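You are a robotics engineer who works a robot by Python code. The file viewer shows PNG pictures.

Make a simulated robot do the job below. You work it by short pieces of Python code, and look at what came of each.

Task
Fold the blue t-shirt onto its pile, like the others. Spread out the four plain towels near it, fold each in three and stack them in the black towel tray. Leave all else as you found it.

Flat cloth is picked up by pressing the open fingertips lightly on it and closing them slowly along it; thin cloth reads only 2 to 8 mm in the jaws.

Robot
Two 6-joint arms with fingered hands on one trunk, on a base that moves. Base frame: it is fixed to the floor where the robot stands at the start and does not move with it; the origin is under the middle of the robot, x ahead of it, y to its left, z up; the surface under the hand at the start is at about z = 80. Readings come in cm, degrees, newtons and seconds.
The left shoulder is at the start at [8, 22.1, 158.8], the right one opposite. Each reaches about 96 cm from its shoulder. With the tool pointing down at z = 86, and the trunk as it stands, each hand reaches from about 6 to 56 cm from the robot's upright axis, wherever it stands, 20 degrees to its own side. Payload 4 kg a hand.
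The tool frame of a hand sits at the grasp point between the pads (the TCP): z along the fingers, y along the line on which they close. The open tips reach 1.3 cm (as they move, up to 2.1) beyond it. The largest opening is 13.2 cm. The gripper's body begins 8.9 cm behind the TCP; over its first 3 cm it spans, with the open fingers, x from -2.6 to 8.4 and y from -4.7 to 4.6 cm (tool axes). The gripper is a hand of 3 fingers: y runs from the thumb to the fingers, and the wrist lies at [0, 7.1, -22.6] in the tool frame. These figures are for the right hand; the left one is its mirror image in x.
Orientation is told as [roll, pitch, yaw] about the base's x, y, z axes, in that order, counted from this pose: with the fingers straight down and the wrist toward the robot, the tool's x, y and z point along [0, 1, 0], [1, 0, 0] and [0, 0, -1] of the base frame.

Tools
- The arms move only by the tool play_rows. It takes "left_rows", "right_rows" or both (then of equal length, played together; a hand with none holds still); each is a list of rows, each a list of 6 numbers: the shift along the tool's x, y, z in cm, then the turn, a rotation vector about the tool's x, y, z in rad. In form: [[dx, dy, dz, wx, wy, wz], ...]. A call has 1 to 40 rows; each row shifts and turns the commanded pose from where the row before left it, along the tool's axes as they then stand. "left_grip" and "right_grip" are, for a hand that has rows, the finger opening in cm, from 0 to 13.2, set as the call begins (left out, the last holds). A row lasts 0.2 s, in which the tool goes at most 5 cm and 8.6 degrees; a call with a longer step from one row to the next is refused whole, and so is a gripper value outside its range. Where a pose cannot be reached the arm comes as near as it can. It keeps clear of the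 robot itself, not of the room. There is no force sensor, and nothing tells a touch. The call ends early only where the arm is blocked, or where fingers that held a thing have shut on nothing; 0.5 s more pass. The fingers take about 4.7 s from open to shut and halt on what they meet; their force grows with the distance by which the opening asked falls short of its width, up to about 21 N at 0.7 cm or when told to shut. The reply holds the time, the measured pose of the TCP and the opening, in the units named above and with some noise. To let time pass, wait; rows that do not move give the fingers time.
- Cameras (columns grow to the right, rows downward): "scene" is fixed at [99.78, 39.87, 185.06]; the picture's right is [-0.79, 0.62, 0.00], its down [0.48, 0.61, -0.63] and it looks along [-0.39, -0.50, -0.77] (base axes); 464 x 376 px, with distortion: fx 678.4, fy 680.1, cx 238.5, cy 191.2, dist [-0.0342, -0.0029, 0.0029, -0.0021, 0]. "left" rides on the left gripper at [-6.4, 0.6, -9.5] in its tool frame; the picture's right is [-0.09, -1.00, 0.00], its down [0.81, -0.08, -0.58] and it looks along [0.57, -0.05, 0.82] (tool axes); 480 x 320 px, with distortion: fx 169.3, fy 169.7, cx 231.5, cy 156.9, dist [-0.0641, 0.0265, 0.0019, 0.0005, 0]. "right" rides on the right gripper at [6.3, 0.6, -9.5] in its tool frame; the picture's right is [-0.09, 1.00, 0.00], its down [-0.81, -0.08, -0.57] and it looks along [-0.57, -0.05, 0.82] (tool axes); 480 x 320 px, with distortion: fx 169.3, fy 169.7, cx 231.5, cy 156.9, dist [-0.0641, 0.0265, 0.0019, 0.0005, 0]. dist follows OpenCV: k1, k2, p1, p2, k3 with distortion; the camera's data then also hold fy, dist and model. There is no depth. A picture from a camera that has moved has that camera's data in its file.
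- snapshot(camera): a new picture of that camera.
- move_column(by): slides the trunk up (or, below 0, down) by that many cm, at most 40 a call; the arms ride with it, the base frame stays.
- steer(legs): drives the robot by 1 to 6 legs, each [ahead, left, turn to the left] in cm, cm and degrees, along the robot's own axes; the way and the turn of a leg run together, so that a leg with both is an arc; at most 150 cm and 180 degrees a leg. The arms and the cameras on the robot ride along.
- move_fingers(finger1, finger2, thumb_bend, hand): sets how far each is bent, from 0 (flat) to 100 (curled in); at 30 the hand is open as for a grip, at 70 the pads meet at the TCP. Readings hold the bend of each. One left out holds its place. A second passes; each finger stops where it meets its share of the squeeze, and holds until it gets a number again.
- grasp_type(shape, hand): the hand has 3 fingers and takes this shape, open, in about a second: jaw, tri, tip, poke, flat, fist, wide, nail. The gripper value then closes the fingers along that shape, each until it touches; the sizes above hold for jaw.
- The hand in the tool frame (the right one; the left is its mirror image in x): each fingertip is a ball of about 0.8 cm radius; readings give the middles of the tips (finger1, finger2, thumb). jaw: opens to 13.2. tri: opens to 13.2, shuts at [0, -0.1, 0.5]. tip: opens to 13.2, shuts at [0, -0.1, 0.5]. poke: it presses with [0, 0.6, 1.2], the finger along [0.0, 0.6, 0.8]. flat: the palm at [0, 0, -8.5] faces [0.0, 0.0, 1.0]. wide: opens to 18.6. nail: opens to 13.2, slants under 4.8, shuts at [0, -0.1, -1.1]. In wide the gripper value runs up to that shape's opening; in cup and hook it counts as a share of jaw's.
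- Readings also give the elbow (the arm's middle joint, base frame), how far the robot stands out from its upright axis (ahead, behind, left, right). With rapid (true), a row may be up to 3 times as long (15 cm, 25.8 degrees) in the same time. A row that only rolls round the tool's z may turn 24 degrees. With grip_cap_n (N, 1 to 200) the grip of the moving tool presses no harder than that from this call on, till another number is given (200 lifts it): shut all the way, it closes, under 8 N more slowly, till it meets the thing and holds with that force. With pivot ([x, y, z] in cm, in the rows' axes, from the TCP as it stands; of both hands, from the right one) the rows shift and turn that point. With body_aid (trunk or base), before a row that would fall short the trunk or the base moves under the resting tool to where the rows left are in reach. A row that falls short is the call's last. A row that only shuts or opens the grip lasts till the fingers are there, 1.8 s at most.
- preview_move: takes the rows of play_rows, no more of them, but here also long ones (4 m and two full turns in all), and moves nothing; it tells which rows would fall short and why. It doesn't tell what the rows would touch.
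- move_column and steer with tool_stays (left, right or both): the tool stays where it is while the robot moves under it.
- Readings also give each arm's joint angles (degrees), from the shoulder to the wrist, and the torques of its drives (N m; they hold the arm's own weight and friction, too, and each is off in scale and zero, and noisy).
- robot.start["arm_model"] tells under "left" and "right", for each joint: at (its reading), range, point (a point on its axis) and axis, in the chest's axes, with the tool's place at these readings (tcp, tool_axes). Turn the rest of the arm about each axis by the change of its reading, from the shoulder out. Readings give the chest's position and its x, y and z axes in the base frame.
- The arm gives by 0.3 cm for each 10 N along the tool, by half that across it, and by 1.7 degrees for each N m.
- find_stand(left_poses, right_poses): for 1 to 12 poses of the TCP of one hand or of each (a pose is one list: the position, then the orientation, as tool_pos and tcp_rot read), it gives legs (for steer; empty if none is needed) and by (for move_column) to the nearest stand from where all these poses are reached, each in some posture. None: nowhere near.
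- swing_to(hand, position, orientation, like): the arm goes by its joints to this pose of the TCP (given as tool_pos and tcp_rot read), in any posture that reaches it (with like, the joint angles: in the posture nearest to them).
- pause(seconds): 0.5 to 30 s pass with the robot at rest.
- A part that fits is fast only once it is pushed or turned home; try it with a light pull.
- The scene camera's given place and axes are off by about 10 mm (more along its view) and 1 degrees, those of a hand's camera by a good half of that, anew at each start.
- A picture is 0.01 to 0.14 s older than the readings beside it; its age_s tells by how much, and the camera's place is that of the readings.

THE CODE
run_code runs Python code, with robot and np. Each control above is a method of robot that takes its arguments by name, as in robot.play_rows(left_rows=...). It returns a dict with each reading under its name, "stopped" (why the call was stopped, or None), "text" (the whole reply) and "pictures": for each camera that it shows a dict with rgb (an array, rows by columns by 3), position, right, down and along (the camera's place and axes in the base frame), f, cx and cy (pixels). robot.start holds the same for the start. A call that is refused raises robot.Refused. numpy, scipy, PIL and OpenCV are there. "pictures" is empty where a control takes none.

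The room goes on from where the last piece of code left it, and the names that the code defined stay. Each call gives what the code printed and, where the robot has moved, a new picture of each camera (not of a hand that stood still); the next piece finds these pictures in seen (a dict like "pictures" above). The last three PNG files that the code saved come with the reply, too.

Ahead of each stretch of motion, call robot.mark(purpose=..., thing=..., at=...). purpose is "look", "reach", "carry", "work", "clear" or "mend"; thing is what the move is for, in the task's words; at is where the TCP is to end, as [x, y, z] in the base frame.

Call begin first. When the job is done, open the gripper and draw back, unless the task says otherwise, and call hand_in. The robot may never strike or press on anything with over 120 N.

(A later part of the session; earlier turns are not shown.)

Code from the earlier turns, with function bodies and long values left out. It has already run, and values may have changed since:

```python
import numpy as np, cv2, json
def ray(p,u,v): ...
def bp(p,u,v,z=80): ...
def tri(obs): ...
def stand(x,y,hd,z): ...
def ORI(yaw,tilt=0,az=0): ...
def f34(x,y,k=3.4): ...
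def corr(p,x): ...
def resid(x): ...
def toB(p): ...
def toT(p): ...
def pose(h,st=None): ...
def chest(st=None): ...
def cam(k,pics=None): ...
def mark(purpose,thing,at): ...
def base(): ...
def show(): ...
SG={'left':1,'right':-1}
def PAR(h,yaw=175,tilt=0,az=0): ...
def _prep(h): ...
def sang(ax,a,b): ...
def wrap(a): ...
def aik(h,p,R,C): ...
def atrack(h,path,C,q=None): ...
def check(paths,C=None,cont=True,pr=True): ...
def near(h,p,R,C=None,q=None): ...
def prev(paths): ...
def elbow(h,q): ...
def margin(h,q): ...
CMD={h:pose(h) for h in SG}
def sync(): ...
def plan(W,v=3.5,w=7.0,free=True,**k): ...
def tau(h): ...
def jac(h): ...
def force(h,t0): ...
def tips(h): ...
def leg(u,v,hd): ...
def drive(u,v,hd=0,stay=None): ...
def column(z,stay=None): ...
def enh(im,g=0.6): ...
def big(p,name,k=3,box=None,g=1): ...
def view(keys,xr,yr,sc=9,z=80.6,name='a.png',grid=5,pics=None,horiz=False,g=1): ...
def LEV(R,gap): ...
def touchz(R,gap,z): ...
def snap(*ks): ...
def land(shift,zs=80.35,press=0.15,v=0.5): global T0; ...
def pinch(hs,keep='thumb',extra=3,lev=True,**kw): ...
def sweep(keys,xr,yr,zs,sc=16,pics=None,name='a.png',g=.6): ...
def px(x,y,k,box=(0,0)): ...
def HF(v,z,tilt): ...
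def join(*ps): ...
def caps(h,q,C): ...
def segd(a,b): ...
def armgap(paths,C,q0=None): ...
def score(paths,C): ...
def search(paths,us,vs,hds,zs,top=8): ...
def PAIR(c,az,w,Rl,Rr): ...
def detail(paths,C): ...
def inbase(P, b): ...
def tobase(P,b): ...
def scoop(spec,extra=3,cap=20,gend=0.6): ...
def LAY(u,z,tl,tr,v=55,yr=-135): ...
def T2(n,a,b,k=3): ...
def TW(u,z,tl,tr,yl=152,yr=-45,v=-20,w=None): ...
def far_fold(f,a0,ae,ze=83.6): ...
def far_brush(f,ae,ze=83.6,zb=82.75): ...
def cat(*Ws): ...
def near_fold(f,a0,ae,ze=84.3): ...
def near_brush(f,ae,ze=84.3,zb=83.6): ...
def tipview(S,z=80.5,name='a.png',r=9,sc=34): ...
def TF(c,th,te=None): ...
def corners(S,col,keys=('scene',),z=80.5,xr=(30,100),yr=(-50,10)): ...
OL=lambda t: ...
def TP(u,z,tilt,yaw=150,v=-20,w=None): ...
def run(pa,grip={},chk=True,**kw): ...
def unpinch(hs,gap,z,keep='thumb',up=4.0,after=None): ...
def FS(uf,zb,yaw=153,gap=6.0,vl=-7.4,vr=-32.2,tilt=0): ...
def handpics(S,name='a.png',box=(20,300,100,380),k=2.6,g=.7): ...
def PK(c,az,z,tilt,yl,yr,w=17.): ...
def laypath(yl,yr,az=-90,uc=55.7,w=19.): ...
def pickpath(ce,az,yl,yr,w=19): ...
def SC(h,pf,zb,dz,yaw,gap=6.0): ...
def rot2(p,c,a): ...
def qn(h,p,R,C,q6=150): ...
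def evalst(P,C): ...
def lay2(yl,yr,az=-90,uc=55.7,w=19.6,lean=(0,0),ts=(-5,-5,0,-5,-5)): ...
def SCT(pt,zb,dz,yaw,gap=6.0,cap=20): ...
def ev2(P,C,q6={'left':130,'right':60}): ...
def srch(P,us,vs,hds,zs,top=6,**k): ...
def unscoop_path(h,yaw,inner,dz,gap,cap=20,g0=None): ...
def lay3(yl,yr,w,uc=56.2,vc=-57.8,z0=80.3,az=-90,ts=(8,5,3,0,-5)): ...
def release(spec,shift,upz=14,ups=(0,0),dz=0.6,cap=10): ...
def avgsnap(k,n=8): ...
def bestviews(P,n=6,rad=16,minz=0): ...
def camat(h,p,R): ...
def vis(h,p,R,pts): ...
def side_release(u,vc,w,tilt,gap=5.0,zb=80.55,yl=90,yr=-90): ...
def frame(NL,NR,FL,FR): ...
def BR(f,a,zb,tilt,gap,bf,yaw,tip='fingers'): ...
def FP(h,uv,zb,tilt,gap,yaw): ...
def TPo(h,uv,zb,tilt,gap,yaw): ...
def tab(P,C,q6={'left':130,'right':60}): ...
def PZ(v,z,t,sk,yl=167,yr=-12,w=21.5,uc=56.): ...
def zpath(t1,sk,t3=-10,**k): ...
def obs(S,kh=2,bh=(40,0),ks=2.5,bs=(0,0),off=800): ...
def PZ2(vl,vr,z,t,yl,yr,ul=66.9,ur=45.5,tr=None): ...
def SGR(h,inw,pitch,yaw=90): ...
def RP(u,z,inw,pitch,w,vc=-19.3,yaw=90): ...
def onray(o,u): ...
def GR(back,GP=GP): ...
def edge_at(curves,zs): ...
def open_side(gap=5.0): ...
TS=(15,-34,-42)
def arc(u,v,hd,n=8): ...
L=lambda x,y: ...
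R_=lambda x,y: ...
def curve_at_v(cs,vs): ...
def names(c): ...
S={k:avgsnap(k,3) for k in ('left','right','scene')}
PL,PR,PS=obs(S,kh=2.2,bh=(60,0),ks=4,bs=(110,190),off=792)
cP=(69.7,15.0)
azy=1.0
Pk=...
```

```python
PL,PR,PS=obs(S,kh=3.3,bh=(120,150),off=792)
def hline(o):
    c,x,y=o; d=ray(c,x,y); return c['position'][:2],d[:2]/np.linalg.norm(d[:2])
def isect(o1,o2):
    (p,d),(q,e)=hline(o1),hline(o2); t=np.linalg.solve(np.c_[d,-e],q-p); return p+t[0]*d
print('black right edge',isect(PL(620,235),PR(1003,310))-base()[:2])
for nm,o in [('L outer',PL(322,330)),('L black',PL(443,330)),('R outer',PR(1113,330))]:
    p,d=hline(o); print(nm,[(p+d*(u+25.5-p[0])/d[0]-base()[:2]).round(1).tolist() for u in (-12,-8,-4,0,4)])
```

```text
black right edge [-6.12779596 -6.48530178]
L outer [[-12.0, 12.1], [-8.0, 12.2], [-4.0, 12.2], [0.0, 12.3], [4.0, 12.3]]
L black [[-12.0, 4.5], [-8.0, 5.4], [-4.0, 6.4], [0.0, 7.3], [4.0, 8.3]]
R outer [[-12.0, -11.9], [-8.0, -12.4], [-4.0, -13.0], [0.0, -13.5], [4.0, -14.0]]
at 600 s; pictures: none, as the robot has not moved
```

```python
import linecache
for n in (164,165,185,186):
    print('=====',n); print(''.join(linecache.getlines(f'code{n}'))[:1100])
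NS=(25,1,12); yly,yry=171,-9
Hn=PK((68,15.0),azy,97,0,yly,yry,22); Hc=inbase(tobase(Hn,NS),base())
print({h:Hc[h][0].round(1) for h in Hc})
up={h:(CMD[h][0]+[0.3,SG[h]*0.3,2.0],CMD[h][1]) for h in SG}
mid={'left':(np.array([54,31.5,92.]),ORI(90+30,0,0)),'right':(np.array([53,5.5,92.]),ORI(-90+30,0,0))}
pa=plan(join(up,mid,Hc),v=[2,3.5,3.5],w=8,free=False); check(pa); print(armgap(pa,chest()))
print(arc(*NS).round(1))
```

```text
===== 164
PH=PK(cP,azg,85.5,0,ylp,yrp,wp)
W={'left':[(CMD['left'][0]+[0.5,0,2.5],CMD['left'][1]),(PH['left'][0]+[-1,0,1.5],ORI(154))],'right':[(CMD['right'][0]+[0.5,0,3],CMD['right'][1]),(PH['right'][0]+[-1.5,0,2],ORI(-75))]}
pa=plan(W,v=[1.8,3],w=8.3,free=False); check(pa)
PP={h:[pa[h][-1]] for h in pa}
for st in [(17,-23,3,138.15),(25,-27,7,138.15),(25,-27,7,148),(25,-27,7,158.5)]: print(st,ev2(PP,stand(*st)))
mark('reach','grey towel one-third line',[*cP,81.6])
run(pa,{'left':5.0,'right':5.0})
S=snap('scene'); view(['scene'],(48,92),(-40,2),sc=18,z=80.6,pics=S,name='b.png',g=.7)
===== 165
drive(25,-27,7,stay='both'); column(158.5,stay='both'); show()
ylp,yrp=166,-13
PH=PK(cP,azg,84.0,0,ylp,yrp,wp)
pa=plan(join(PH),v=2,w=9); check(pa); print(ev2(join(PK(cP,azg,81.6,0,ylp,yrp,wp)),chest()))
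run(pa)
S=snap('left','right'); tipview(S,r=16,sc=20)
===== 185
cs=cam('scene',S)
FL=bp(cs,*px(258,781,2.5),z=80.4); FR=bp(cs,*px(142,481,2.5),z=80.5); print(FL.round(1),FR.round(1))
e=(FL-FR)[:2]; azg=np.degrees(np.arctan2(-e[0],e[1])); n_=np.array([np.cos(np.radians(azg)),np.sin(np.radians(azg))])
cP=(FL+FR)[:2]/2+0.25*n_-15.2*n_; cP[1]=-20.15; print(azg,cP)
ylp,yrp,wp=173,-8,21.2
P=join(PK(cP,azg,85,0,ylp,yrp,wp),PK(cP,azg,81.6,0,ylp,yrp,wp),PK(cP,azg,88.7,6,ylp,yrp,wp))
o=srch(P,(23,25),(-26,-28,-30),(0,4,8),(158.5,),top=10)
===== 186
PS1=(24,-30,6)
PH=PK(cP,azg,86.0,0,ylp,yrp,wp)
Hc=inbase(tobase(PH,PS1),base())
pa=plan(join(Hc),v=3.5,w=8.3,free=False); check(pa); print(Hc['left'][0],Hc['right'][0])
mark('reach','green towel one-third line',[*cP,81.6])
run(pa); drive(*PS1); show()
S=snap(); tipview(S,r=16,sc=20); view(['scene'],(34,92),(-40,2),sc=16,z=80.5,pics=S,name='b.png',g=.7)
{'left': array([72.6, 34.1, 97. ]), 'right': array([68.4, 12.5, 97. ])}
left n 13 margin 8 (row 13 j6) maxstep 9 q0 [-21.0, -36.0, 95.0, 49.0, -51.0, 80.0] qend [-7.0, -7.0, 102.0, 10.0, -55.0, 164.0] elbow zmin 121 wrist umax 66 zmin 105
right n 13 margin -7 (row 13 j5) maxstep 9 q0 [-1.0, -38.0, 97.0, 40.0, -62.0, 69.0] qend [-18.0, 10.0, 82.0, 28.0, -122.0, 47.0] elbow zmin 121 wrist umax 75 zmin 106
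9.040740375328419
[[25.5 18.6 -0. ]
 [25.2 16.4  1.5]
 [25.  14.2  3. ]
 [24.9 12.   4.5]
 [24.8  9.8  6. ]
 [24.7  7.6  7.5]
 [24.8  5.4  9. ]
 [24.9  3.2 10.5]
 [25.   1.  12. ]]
at 600 s; pictures: none, as the robot has not moved
```

```python
Hn=PK((69.3,15.0),azy,87,0,yly,yry,21.2); Hc=inbase(tobase(Hn,NS),base())
print({h:Hc[h][0].round(1) for h in Hc})
mid={'left':(np.array([54,31.5,90.]),ORI(90+30,0,0)),'right':(np.array([53,5.5,90.]),ORI(-90+30,0,0))}
pa=plan(join(up,mid,Hc),v=[2,3.5,3.5],w=8,free=False); m=check(pa); print(armgap(pa,chest()))
mark('reach','yellow towel one-third line',(69.3,15,87))
run(pa); drive(*NS); show()
S={k:avgsnap(k,3) for k in ('left','right','scene')}
view(['scene','left','right'],(34,92),(-6,38),sc=11,z=80.5,pics=S,name='b.png',g=.7,horiz=True); handpics(S,'a.png',box=(0,320,0,480),k=1.7)
```

```text
{'left': array([73.8, 33.5, 87. ]), 'right': array([69.7, 12.7, 87. ])}
left n 13 margin 11 (row 10 j2) maxstep 9 q0 [-21.0, -36.0, 95.0, 49.0, -51.0, 80.0] qend [-8.0, -3.0, 80.0, 13.0, -38.0, 161.0] elbow zmin 121 wrist umax 67 zmin 105
right n 13 margin 6 (row 2 j2) maxstep 9 q0 [-1.0, -38.0, 97.0, 40.0, -62.0, 69.0] qend [-18.0, 17.0, 55.0, 24.0, -104.0, 37.0] elbow zmin 121 wrist umax 76 zmin 106
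8.262767591370354
t 606.0 stopped None base(T) [24.8  0.9 11.8] chest z 158.46
  left [69.2  25.26 86.96] z [ 0.  0. -1.] y [-0.99  0.14 -0.  ] gap 5.02 q [-8.0, -4.0, 81.0, 12.0, -38.0, 161.0]
  right [69.49  4.06 86.96] z [ 0.  0. -1.] y [ 0.99 -0.14  0.  ] gap 5.04 q [-18.0, 15.0, 58.0, 24.0, -105.0, 37.0]
at 606 s; pictures: scene, right, left, b.png, a.png
```

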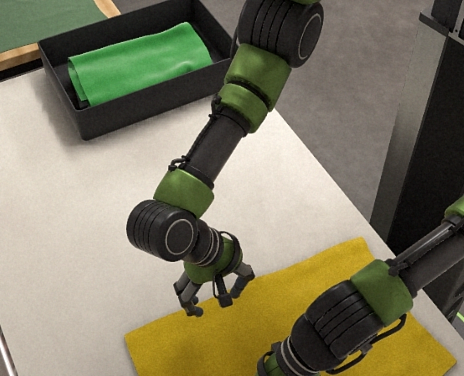

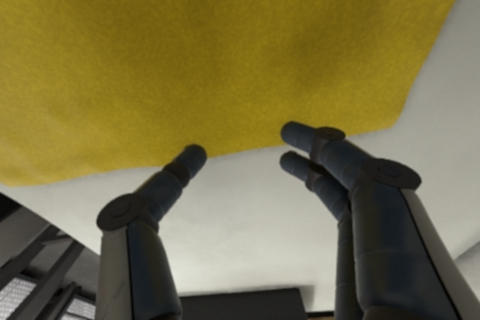

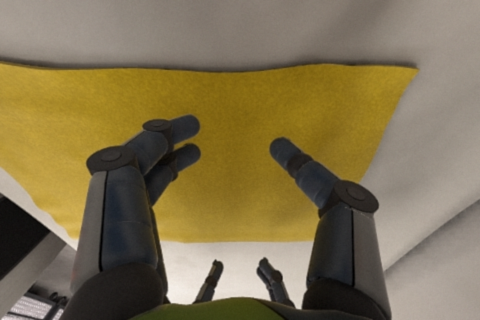

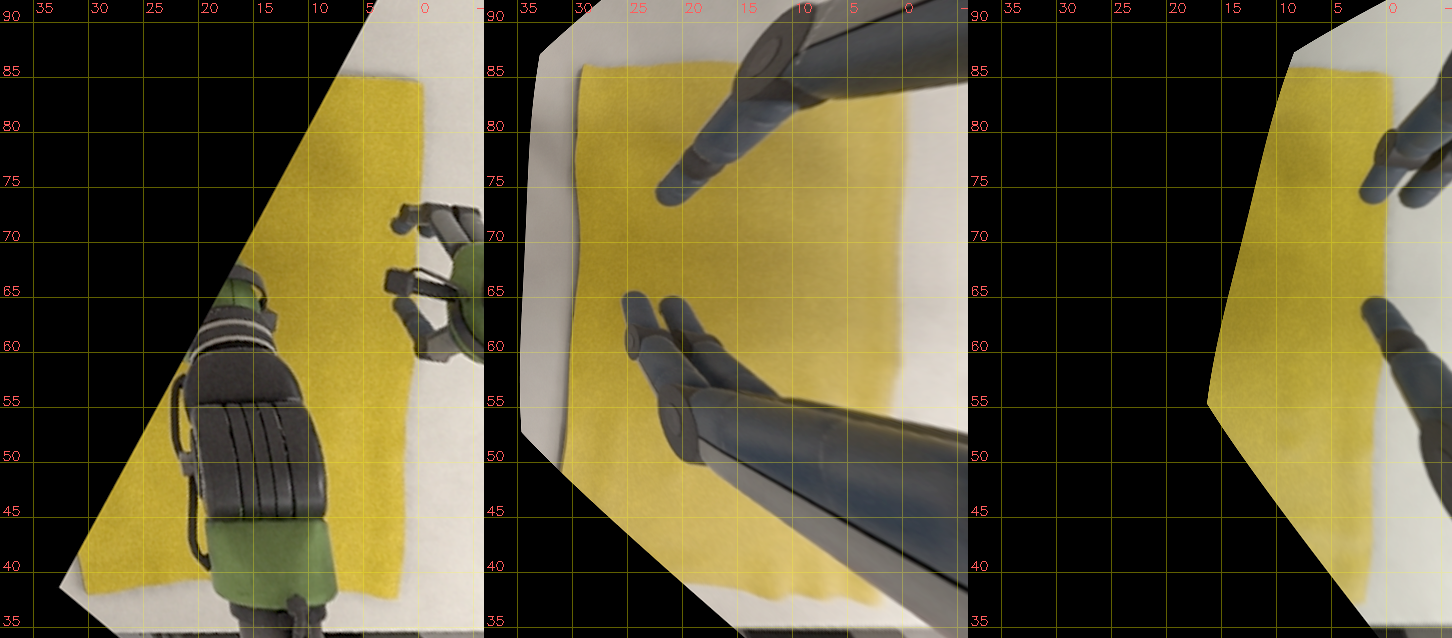

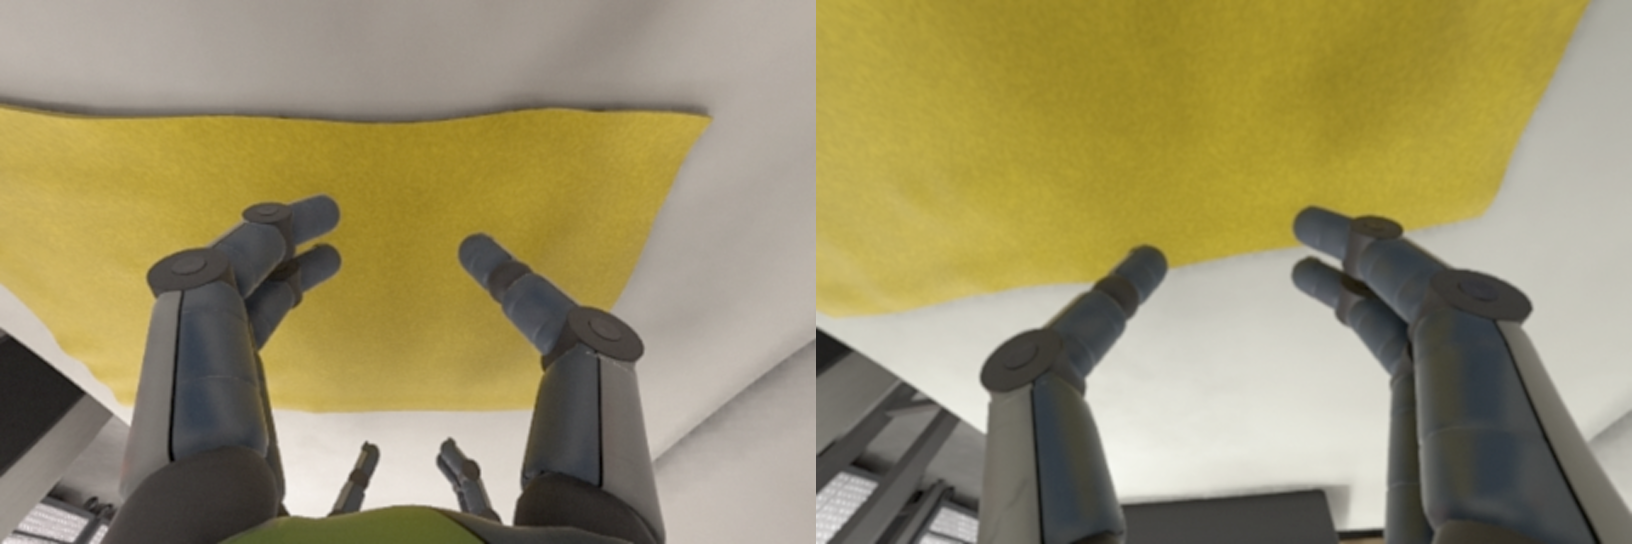

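```python
mark('reach','yellow towel one-third line',(70,14.75,81.6))
Pn=join(PK((69.95,14.75),-1,81.5,0,yly+2,yry+2,21.2)); print(ev2(Pn,chest()))
land({'left':(1.0,0.1),'right':(0.25,0.1)},zs=80.5,press=0.26)
mark('work','yellow towel: pinch it on the one-third line',(70,14.75,81.7))
pinch(['left','right'],keep='none')
cc=(pose('left')[0]+pose('right')[0])[:2]/2; wp=float(np.linalg.norm((pose('left')[0]-pose('right')[0])[:2]))-0.4; print(cc,wp)
pa=plan(join(PK(cc,-2.5,88.7,7,yly+2,yry+2,wp)),v=2,free=False); check(pa)
mark('work','yellow towel: lift it on the one-third line',[*cc,88.7])
run(pa); show()
S=snap(); handpics(S,box=(0,300,60,420),k=2.2,g=.6); big(S['scene'],'s.png',2.5)
```

```text
(13.8, 8.2)
left cmd [70.2  25.36 81.65] meas [70.17 25.5  81.73] F [-4.3 -0.1  9.1] tips z [81.22 81.26 81.37]
right cmd [69.74  4.16 81.53] meas [69.77  4.32 81.7 ] F [-0.4 -1.1  4.1] tips z [81.22 81.22 81.23]
left gap 0.38 bend [71.0, 71.0, 68.0] pos [70.17 25.5  81.76] F [-1.7 -0.8  4.1]
right gap 0.0 bend [70.0, 71.0, 70.0] pos [69.81  4.4  81.77] F [0.1 1.  2.8]
[69.99044089 14.94528636] 20.703336229136855
left n 6 margin 15 (row 0 j6) maxstep 5 q0 [-8.0, 2.0, 64.0, 15.0, -28.0, 157.0] qend [-8.0, -5.0, 84.0, 17.0, -33.0, 155.0] elbow zmin 121 wrist umax 63 zmin 104
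right n 6 margin 11 (row 6 j5) maxstep 8 q0 [-17.0, 24.0, 33.0, 23.0, -91.0, 31.0] qend [-20.0, 10.0, 69.0, 22.0, -104.0, 41.0] elbow zmin 122 wrist umax 77 zmin 104
t 617.1 stopped None base(T) [24.8  0.9 11.9] chest z 158.46
  left [70.39 25.35 88.73] z [ 0.12 -0.01 -0.99] y [-0.98  0.16 -0.12] gap 0.38 q [-7.0, -6.0, 85.0, 18.0, -34.0, 155.0]
  right [69.46  4.66 88.72] z [ 0.12 -0.01 -0.99] y [ 0.98 -0.17  0.12] gap 0.0 q [-20.0, 10.0, 70.0, 22.0, -104.0, 42.0]
at 617 s; pictures: scene, right, left, a.png, s.png
```

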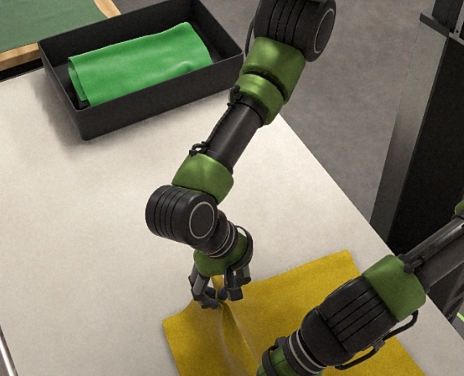

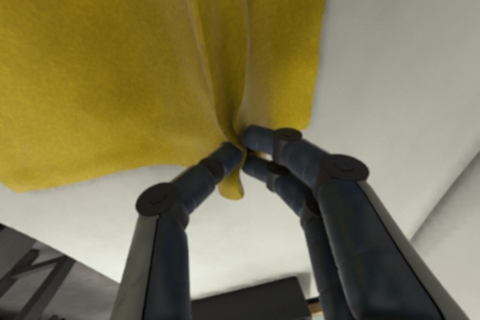

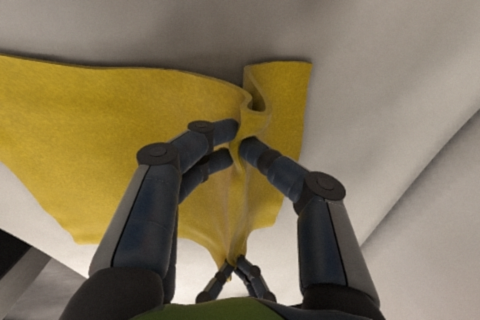

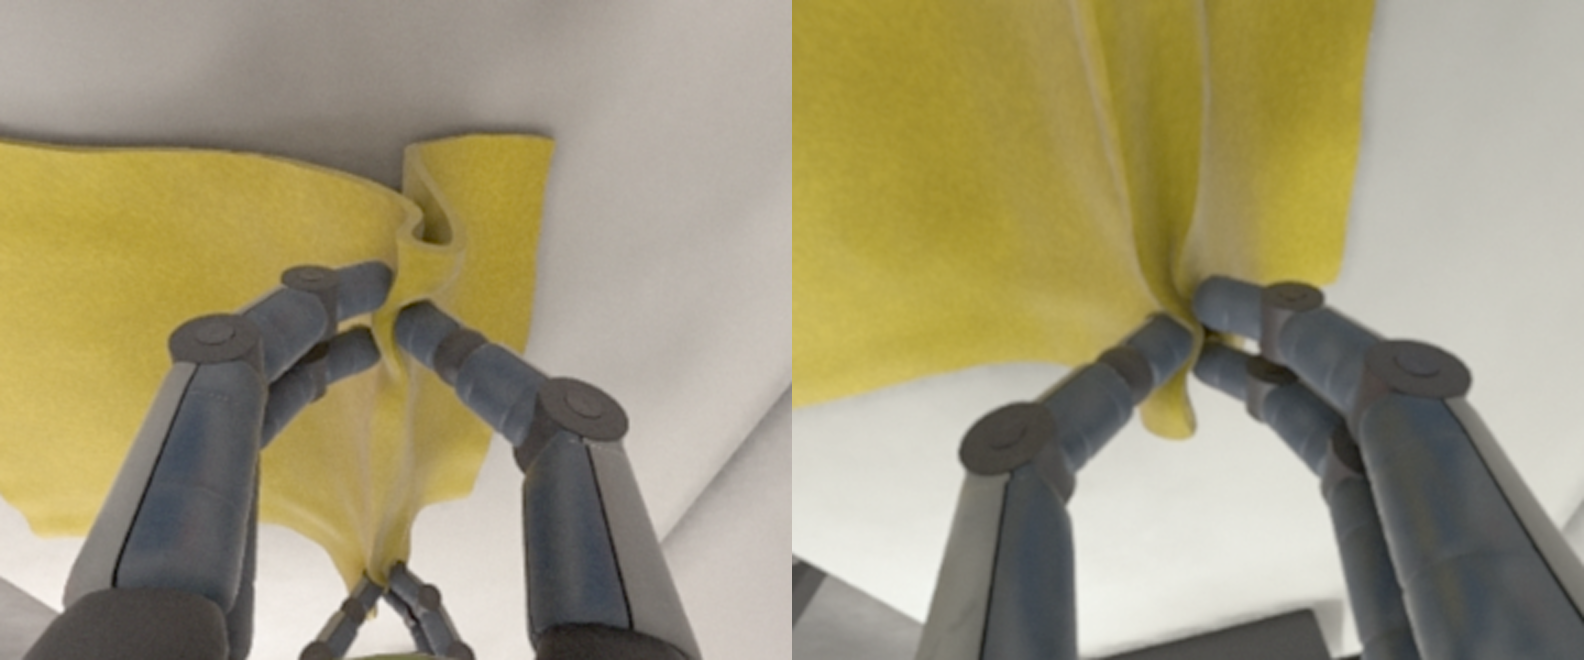

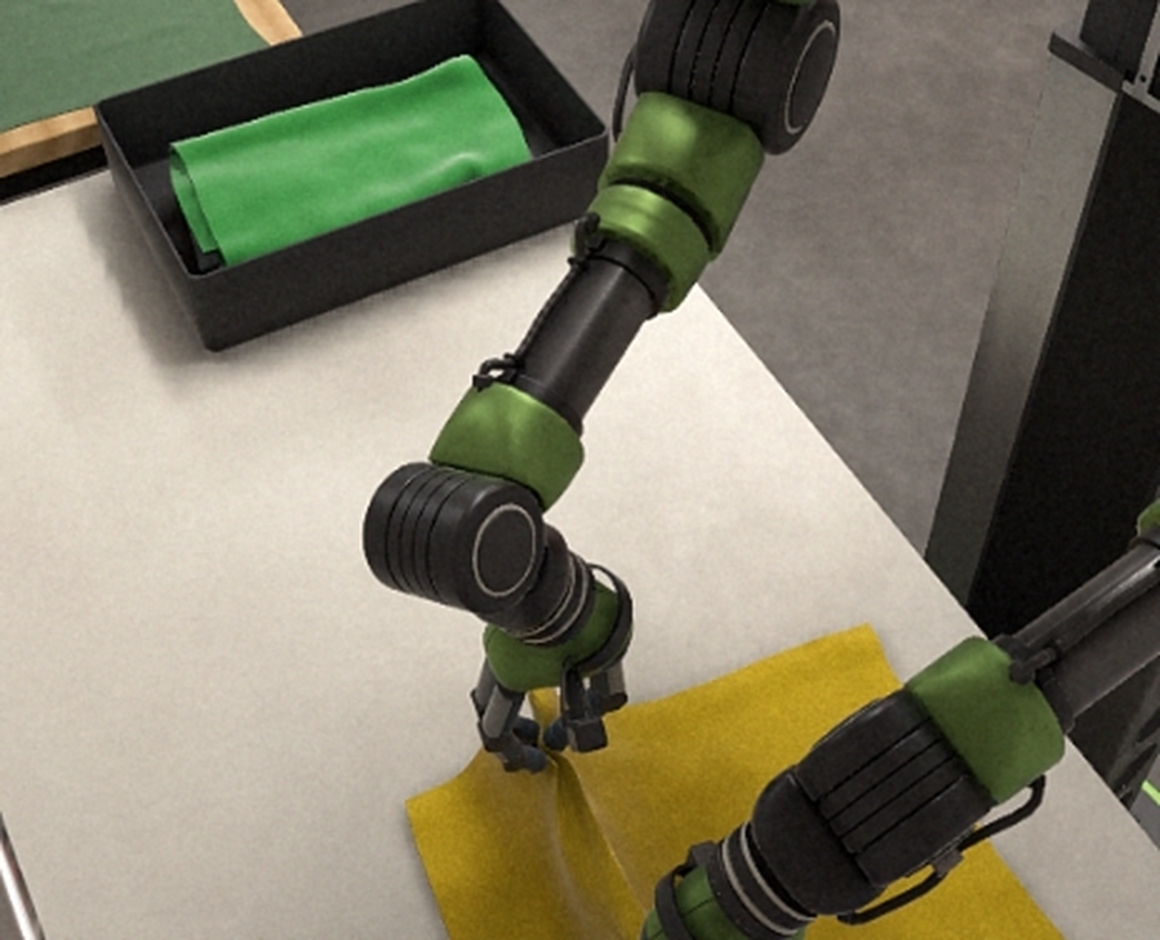

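```python
GB=(24,-29.7,6.2); mv=lambda P:inbase(tobase(P,GB),base())
H=PZ(-64,122,16,16,yl=168,yr=-22,w=wp); Hc=inbase(tobase(H,TS),base())
W=join(mv(PK((71.6,-20.3),-17,99,16,168,-15,wp)),mv(PK((72.5,-20),-30,111,24,168,-20,wp)),Hc)
pa=plan(W,v=3.5,free=False); check(pa); print(armgap(pa,chest())); print(arc(*TS).round(1)[::2].tolist())
mark('carry','yellow towel',(Hc['left'][0]+Hc['right'][0])/2)
r=run(pa); show()
S=snap(); big(S['scene'],'a.png',2.5); handpics(S,'b.png',box=(0,320,60,420),k=2.2)
```

```text
left n 12 margin 17 (row 0 j6) maxstep 8 q0 [-8.0, -5.0, 84.0, 17.0, -34.0, 155.0] qend [1.0, 16.0, 113.0, 44.0, -91.0, 134.0] elbow zmin 121 wrist umax 70 zmin 110
right n 12 margin 3 (row 8 j5) maxstep 9 q0 [-20.0, 10.0, 69.0, 22.0, -104.0, 41.0] qend [-27.0, 3.0, 134.0, 30.0, -110.0, 109.0] elbow zmin 121 wrist umax 74 zmin 112
7.7006408606974635
[[24.8, 0.9, 11.9], [25.5, -8.4, -1.6], [24.1, -17.7, -15.1], [20.5, -26.4, -28.5], [15.0, -34.0, -42.0]]
t 620.0 stopped None base(T) [24.8  0.9 11.9] chest z 158.46
  left [ 79.25  24.83 122.03] z [ 0.22 -0.16 -0.96] y [-0.64  0.72 -0.27] gap 0.36 q [1.0, 15.0, 114.0, 45.0, -91.0, 135.0]
  right [ 67.07   8.07 122.07] z [ 0.37  0.05 -0.93] y [ 0.47 -0.87  0.14] gap 0.0 q [-27.0, 3.0, 135.0, 30.0, -110.0, 110.0]
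at 620 s; pictures: scene, right, left, a.png, b.png
```

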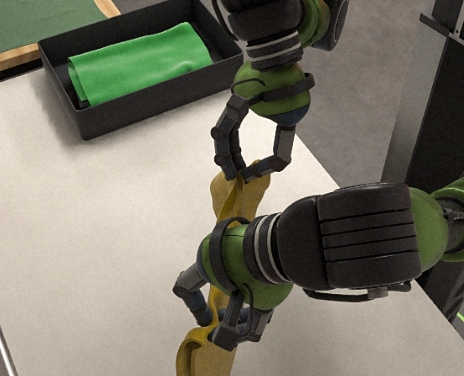

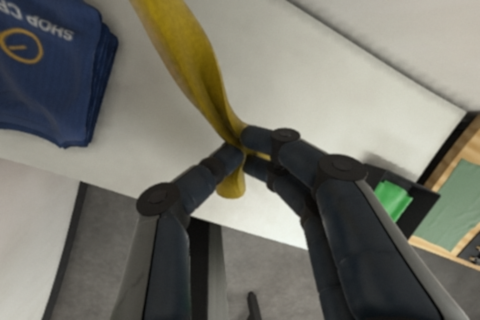

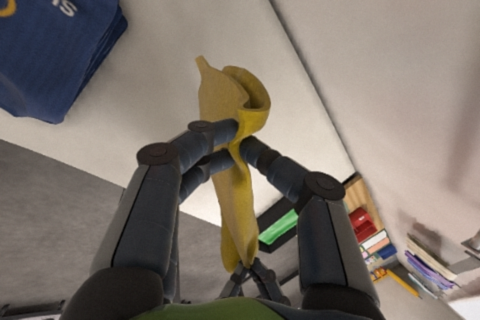

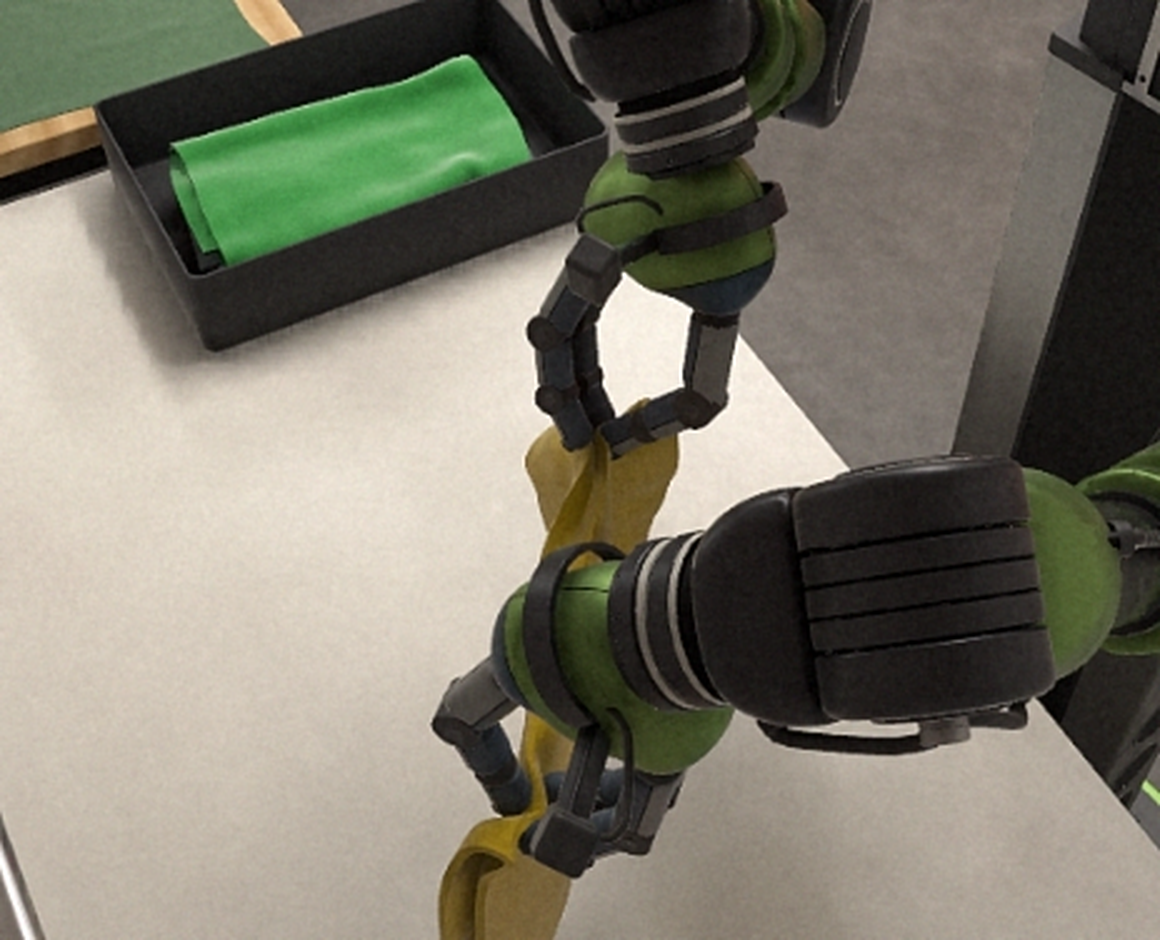

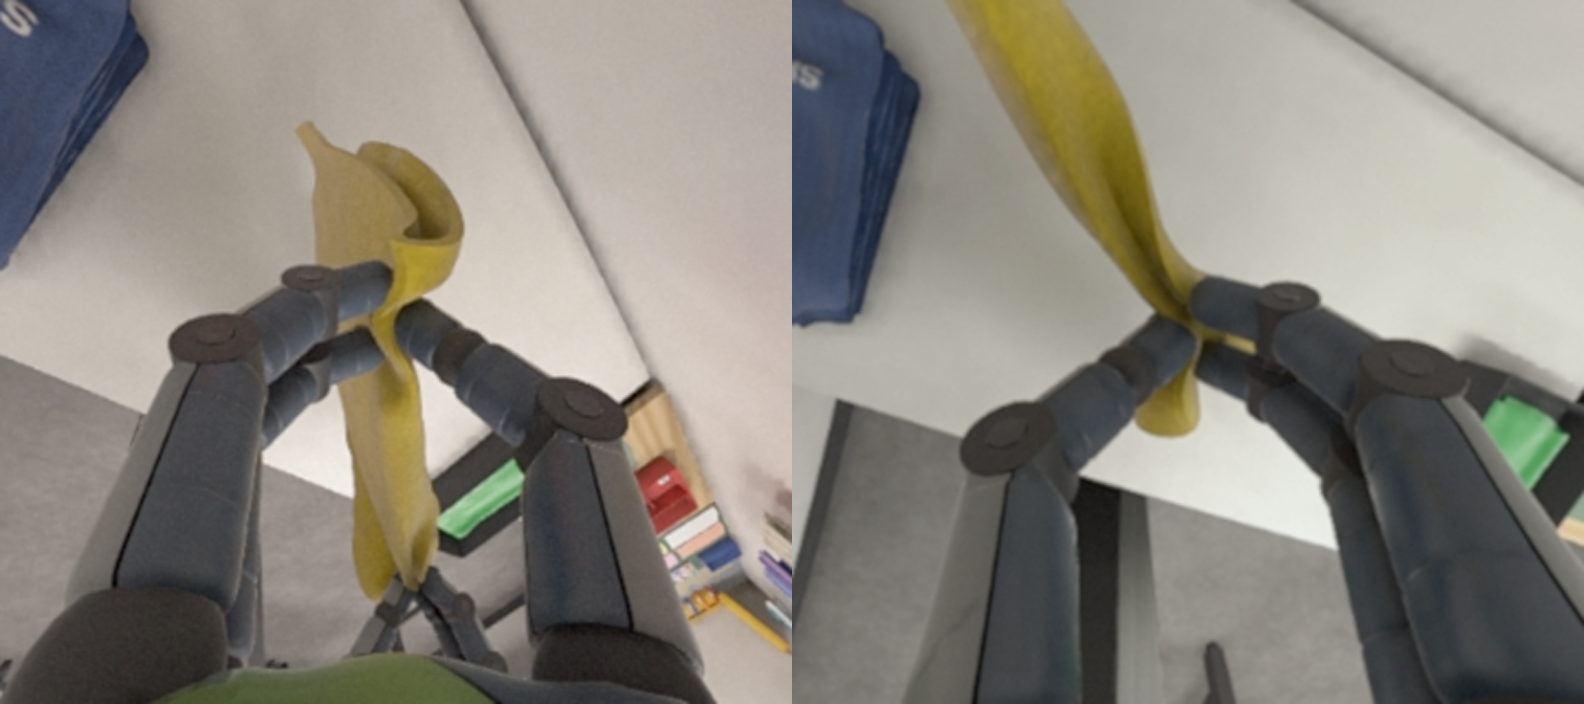

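```python
Syh=S
mark('carry','yellow towel',(56,-64,122))
r=drive(*TS); show()
S=snap('left','right'); S['scene']=avgsnap('scene',5); big(S['scene'],'a.png',4,box=(0,0,290,200),g=.8); handpics(S,'b.png',box=(0,320,60,420),k=2.2)
```

```text
t 624.0 stopped None base(T) [ 14.9 -34.  -41.8] chest z 158.46
  left [ 66.78 -63.67 122.05] z [ 0.   -0.27 -0.96] y [ 0.2   0.94 -0.27] gap 0.31 q [1.0, 15.0, 114.0, 45.0, -91.0, 135.0]
  right [ 46.1  -63.78 122.03] z [ 0.27 -0.27 -0.92] y [-0.43 -0.89  0.14] gap 0.0 q [-27.0, 3.0, 135.0, 30.0, -110.0, 110.0]
at 625 s; pictures: scene, right, left, a.png, b.png
```

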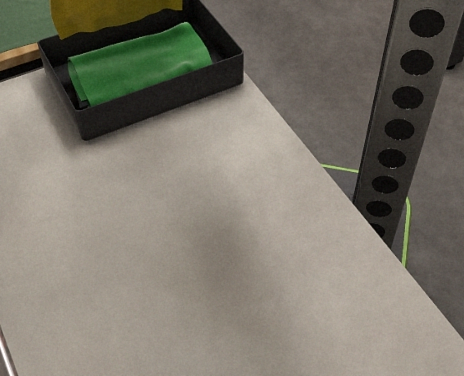

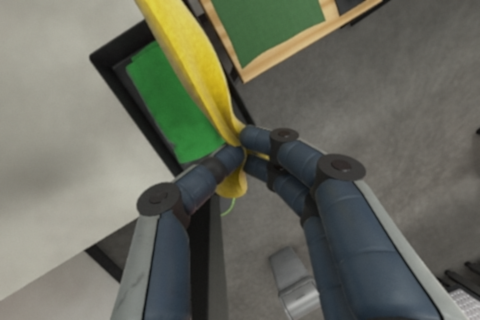

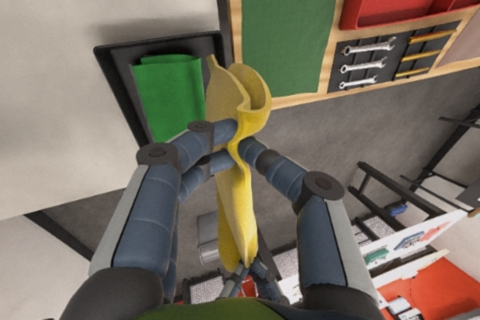

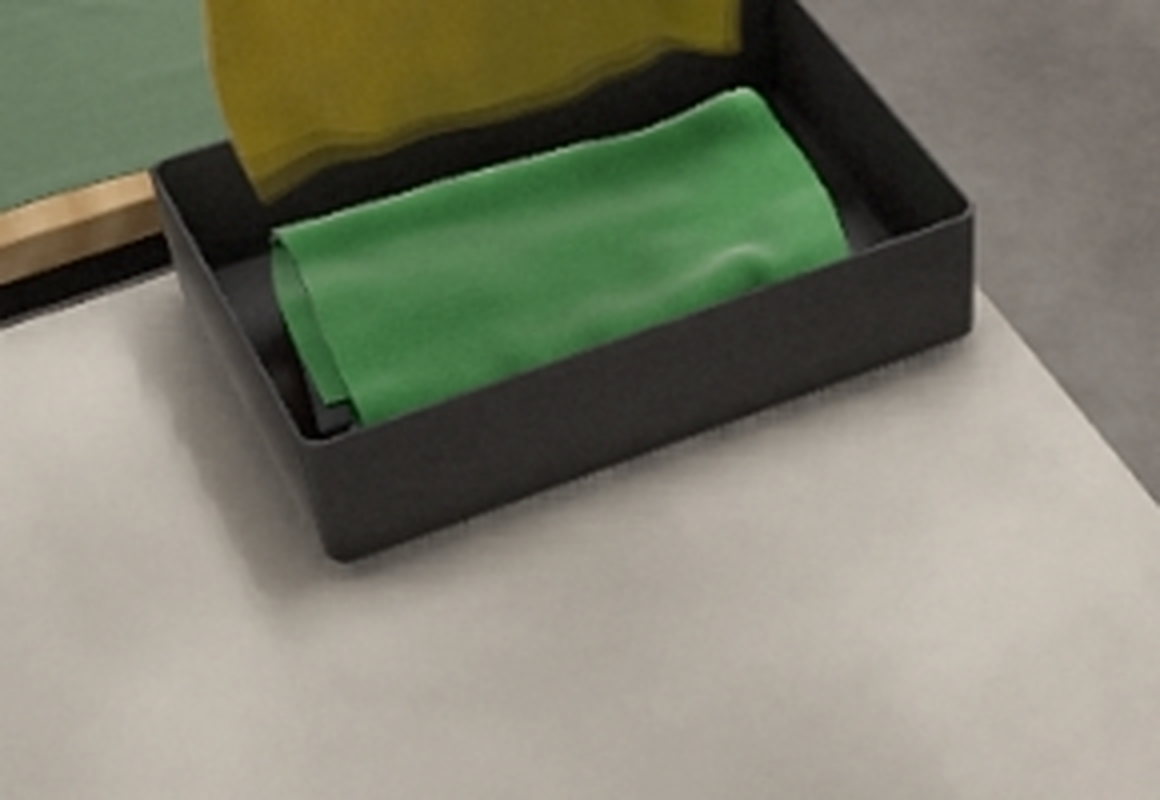

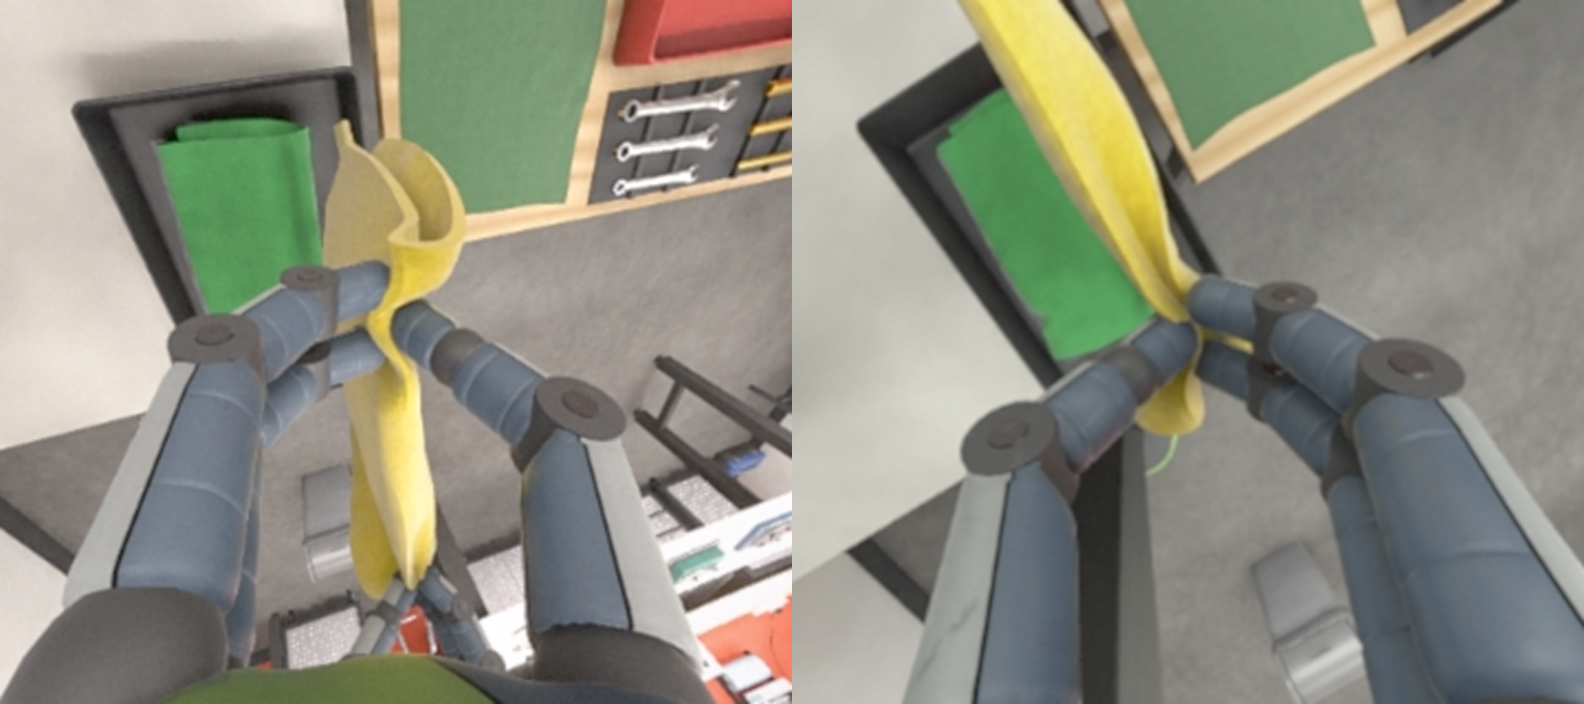

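```python
S=snap('left','right'); S['scene']=avgsnap('scene',5); big(S['scene'],'a.png',6,box=(30,0,230,90),g=.8); handpics(S,'b.png',box=(20,200,160,320),k=4.5)
```

```text
at 628 s; pictures: a.png, b.png
```

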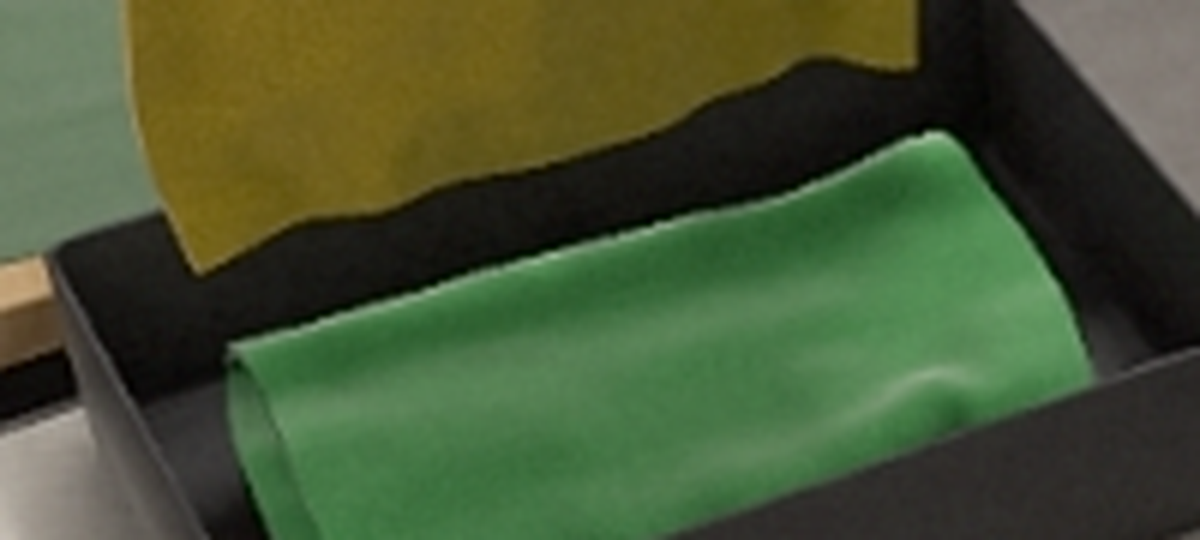

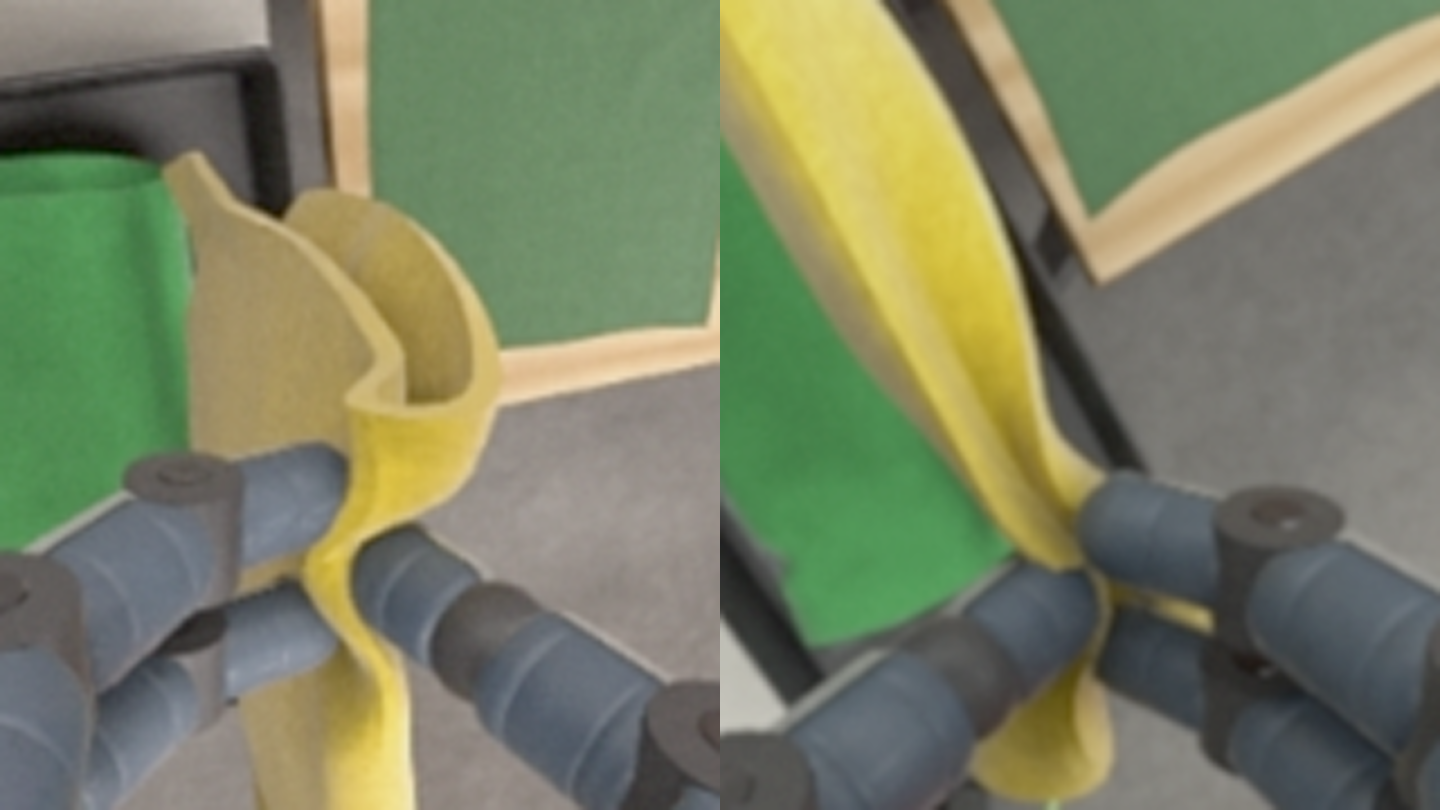

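```python
PL,PR,PS=obs(S,kh=4.5,bh=(160,20),ks=6,bs=(30,0),off=720)
print('long L',tri([PL(178,160),PS(200,275)]))
for z in (90,91,92): print(z,[bp(*PS(*q),z=z).round(1)[:2].tolist() for q in [(200,275),(300,220),(380,213),(450,185),(560,163),(660,130),(740,92),(820,58),(918,68)]])
for z in (86.5,87.3): print('green edge',z,[bp(*PS(*q),z=z).round(1)[:2].tolist() for q in [(232,345),(400,296),(560,252),(720,208),(850,165),(935,130)]])
for z in (108,109,110): print('short',z,bp(*PL(305,190),z=z).round(1))
```

```text
long L (array([ 70.92067741, -65.77201785,  89.97011016]), [array([0.1, 1.1]), array([-1. ,  0.2])])
90 [[70.7, -65.7], [66.4, -67.0], [63.7, -65.9], [60.9, -66.2], [56.8, -65.5], [52.7, -65.5], [49.1, -66.2], [45.6, -66.7], [42.6, -64.3]]
91 [[70.9, -64.4], [66.7, -65.7], [64.0, -64.6], [61.2, -64.9], [57.1, -64.2], [53.1, -64.2], [49.6, -64.9], [46.1, -65.4], [43.1, -63.1]]
92 [[71.2, -63.2], [67.0, -64.4], [64.3, -63.4], [61.5, -63.7], [57.5, -62.9], [53.6, -63.0], [50.1, -63.7], [46.6, -64.1], [43.6, -61.8]]
green edge 86.5 [[70.2, -65.7], [63.7, -65.4], [57.5, -64.9], [51.1, -64.4], [45.7, -64.5], [41.8, -64.9]]
green edge 87.3 [[70.4, -64.8], [64.0, -64.4], [57.8, -63.9], [51.5, -63.5], [46.0, -63.5], [42.3, -63.9]]
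short 108 [ 70.8 -67.3 108. ]
short 109 [ 70.9 -67.1 109. ]
short 110 [ 71.  -66.8 110. ]
at 628 s; pictures: none, as the robot has not moved
```

```python
C=chest()
for v,z in [(-63.3,119),(-60.7,116.4),(-57.6,113.1)]:
    out=[]
    for t in (4,8,12,16,22):
        for s in (8,13,18,24):
            for y in (-6,-12,-18):
                m,g=ev2(join(PZ(v,z,t,s,yl=172,yr=y,w=wp,uc=55.75)),C)
                if m>2.5 and g>6: out.append((y,t,s,m,g))
    out.sort(key=lambda r:(-r[0],r[1]+r[2])); print(v,z,out[:6],[o for o in out if o[0]==-12][:4])
```

```text
-63.3 119 [(-6, 4, 24, 3.8, 12.0), (-6, 8, 24, 5.1, 12.0), (-6, 12, 24, 6.5, 12.0), (-6, 16, 24, 7.9, 12.0), (-6, 22, 18, 3.1, 10.8), (-6, 22, 24, 10.0, 11.9)] [(-12, 4, 18, 2.8, 11.0), (-12, 8, 18, 3.7, 11.1), (-12, 4, 24, 7.8, 12.2), (-12, 12, 18, 4.6, 11.1)]
-60.7 116.4 [(-6, 4, 18, 4.5, 10.8), (-6, 8, 18, 5.5, 10.8), (-6, 4, 24, 9.7, 12.0), (-6, 12, 18, 6.5, 10.8), (-6, 8, 24, 11.2, 12.0), (-6, 16, 18, 7.5, 10.8)] [(-12, 4, 13, 4.3, 10.1), (-12, 8, 13, 5.0, 10.1), (-12, 4, 18, 8.5, 11.0), (-12, 12, 13, 5.7, 10.1)]
-57.6 113.1 [(-6, 4, 8, 3.5, 9.0), (-6, 8, 8, 3.9, 9.0), (-6, 4, 13, 7.5, 9.9), (-6, 12, 8, 4.4, 9.0), (-6, 8, 13, 8.3, 9.9), (-6, 4, 18, 11.8, 10.8)] [(-12, 4, 8, 7.3, 9.2), (-12, 8, 8, 7.7, 9.2), (-12, 4, 13, 11.5, 10.1), (-12, 12, 8, 8.2, 9.2)]
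at 628 s; pictures: none, as the robot has not moved
```

```python
pa=plan(join(PZ(-63.3,119.3,11,19,yl=170,yr=-12,w=wp,uc=55.8)),v=1.0,w=3,free=False); check(pa)
mark('carry','yellow towel',(55.8,-63.3,119.3))
r=run(pa); show()
S=snap('left','right'); S['scene']=avgsnap('scene',5); big(S['scene'],'a.png',6,box=(30,0,230,90),g=.8); handpics(S,'b.png',box=(0,320,60,420),k=2.2)
```

```text
left n 6 margin 24 (row 2 j5) maxstep 1 q0 [1.0, 16.0, 113.0, 45.0, -91.0, 134.0] qend [-1.0, 15.0, 111.0, 40.0, -91.0, 136.0] elbow zmin 123 wrist umax 68 zmin 140
right n 6 margin 5 (row 6 j5) maxstep 3 q0 [-27.0, 3.0, 134.0, 31.0, -110.0, 109.0] qend [-23.0, -0.0, 132.0, 38.0, -110.0, 98.0] elbow zmin 121 wrist umax 37 zmin 141
t 629.4 stopped None base(T) [ 14.9 -34.  -41.8] chest z 158.46
  left [ 66.22 -63.19 119.28] z [ 0.   -0.2  -0.98] y [ 0.17  0.97 -0.19] gap 0.31 q [-1.0, 14.0, 112.0, 40.0, -91.0, 136.0]
  right [ 45.53 -63.23 119.29] z [ 0.32 -0.19 -0.93] y [-0.26 -0.96  0.11] gap 0.0 q [-24.0, -1.0, 133.0, 38.0, -110.0, 99.0]
at 630 s; pictures: scene, right, left, a.png, b.png
```

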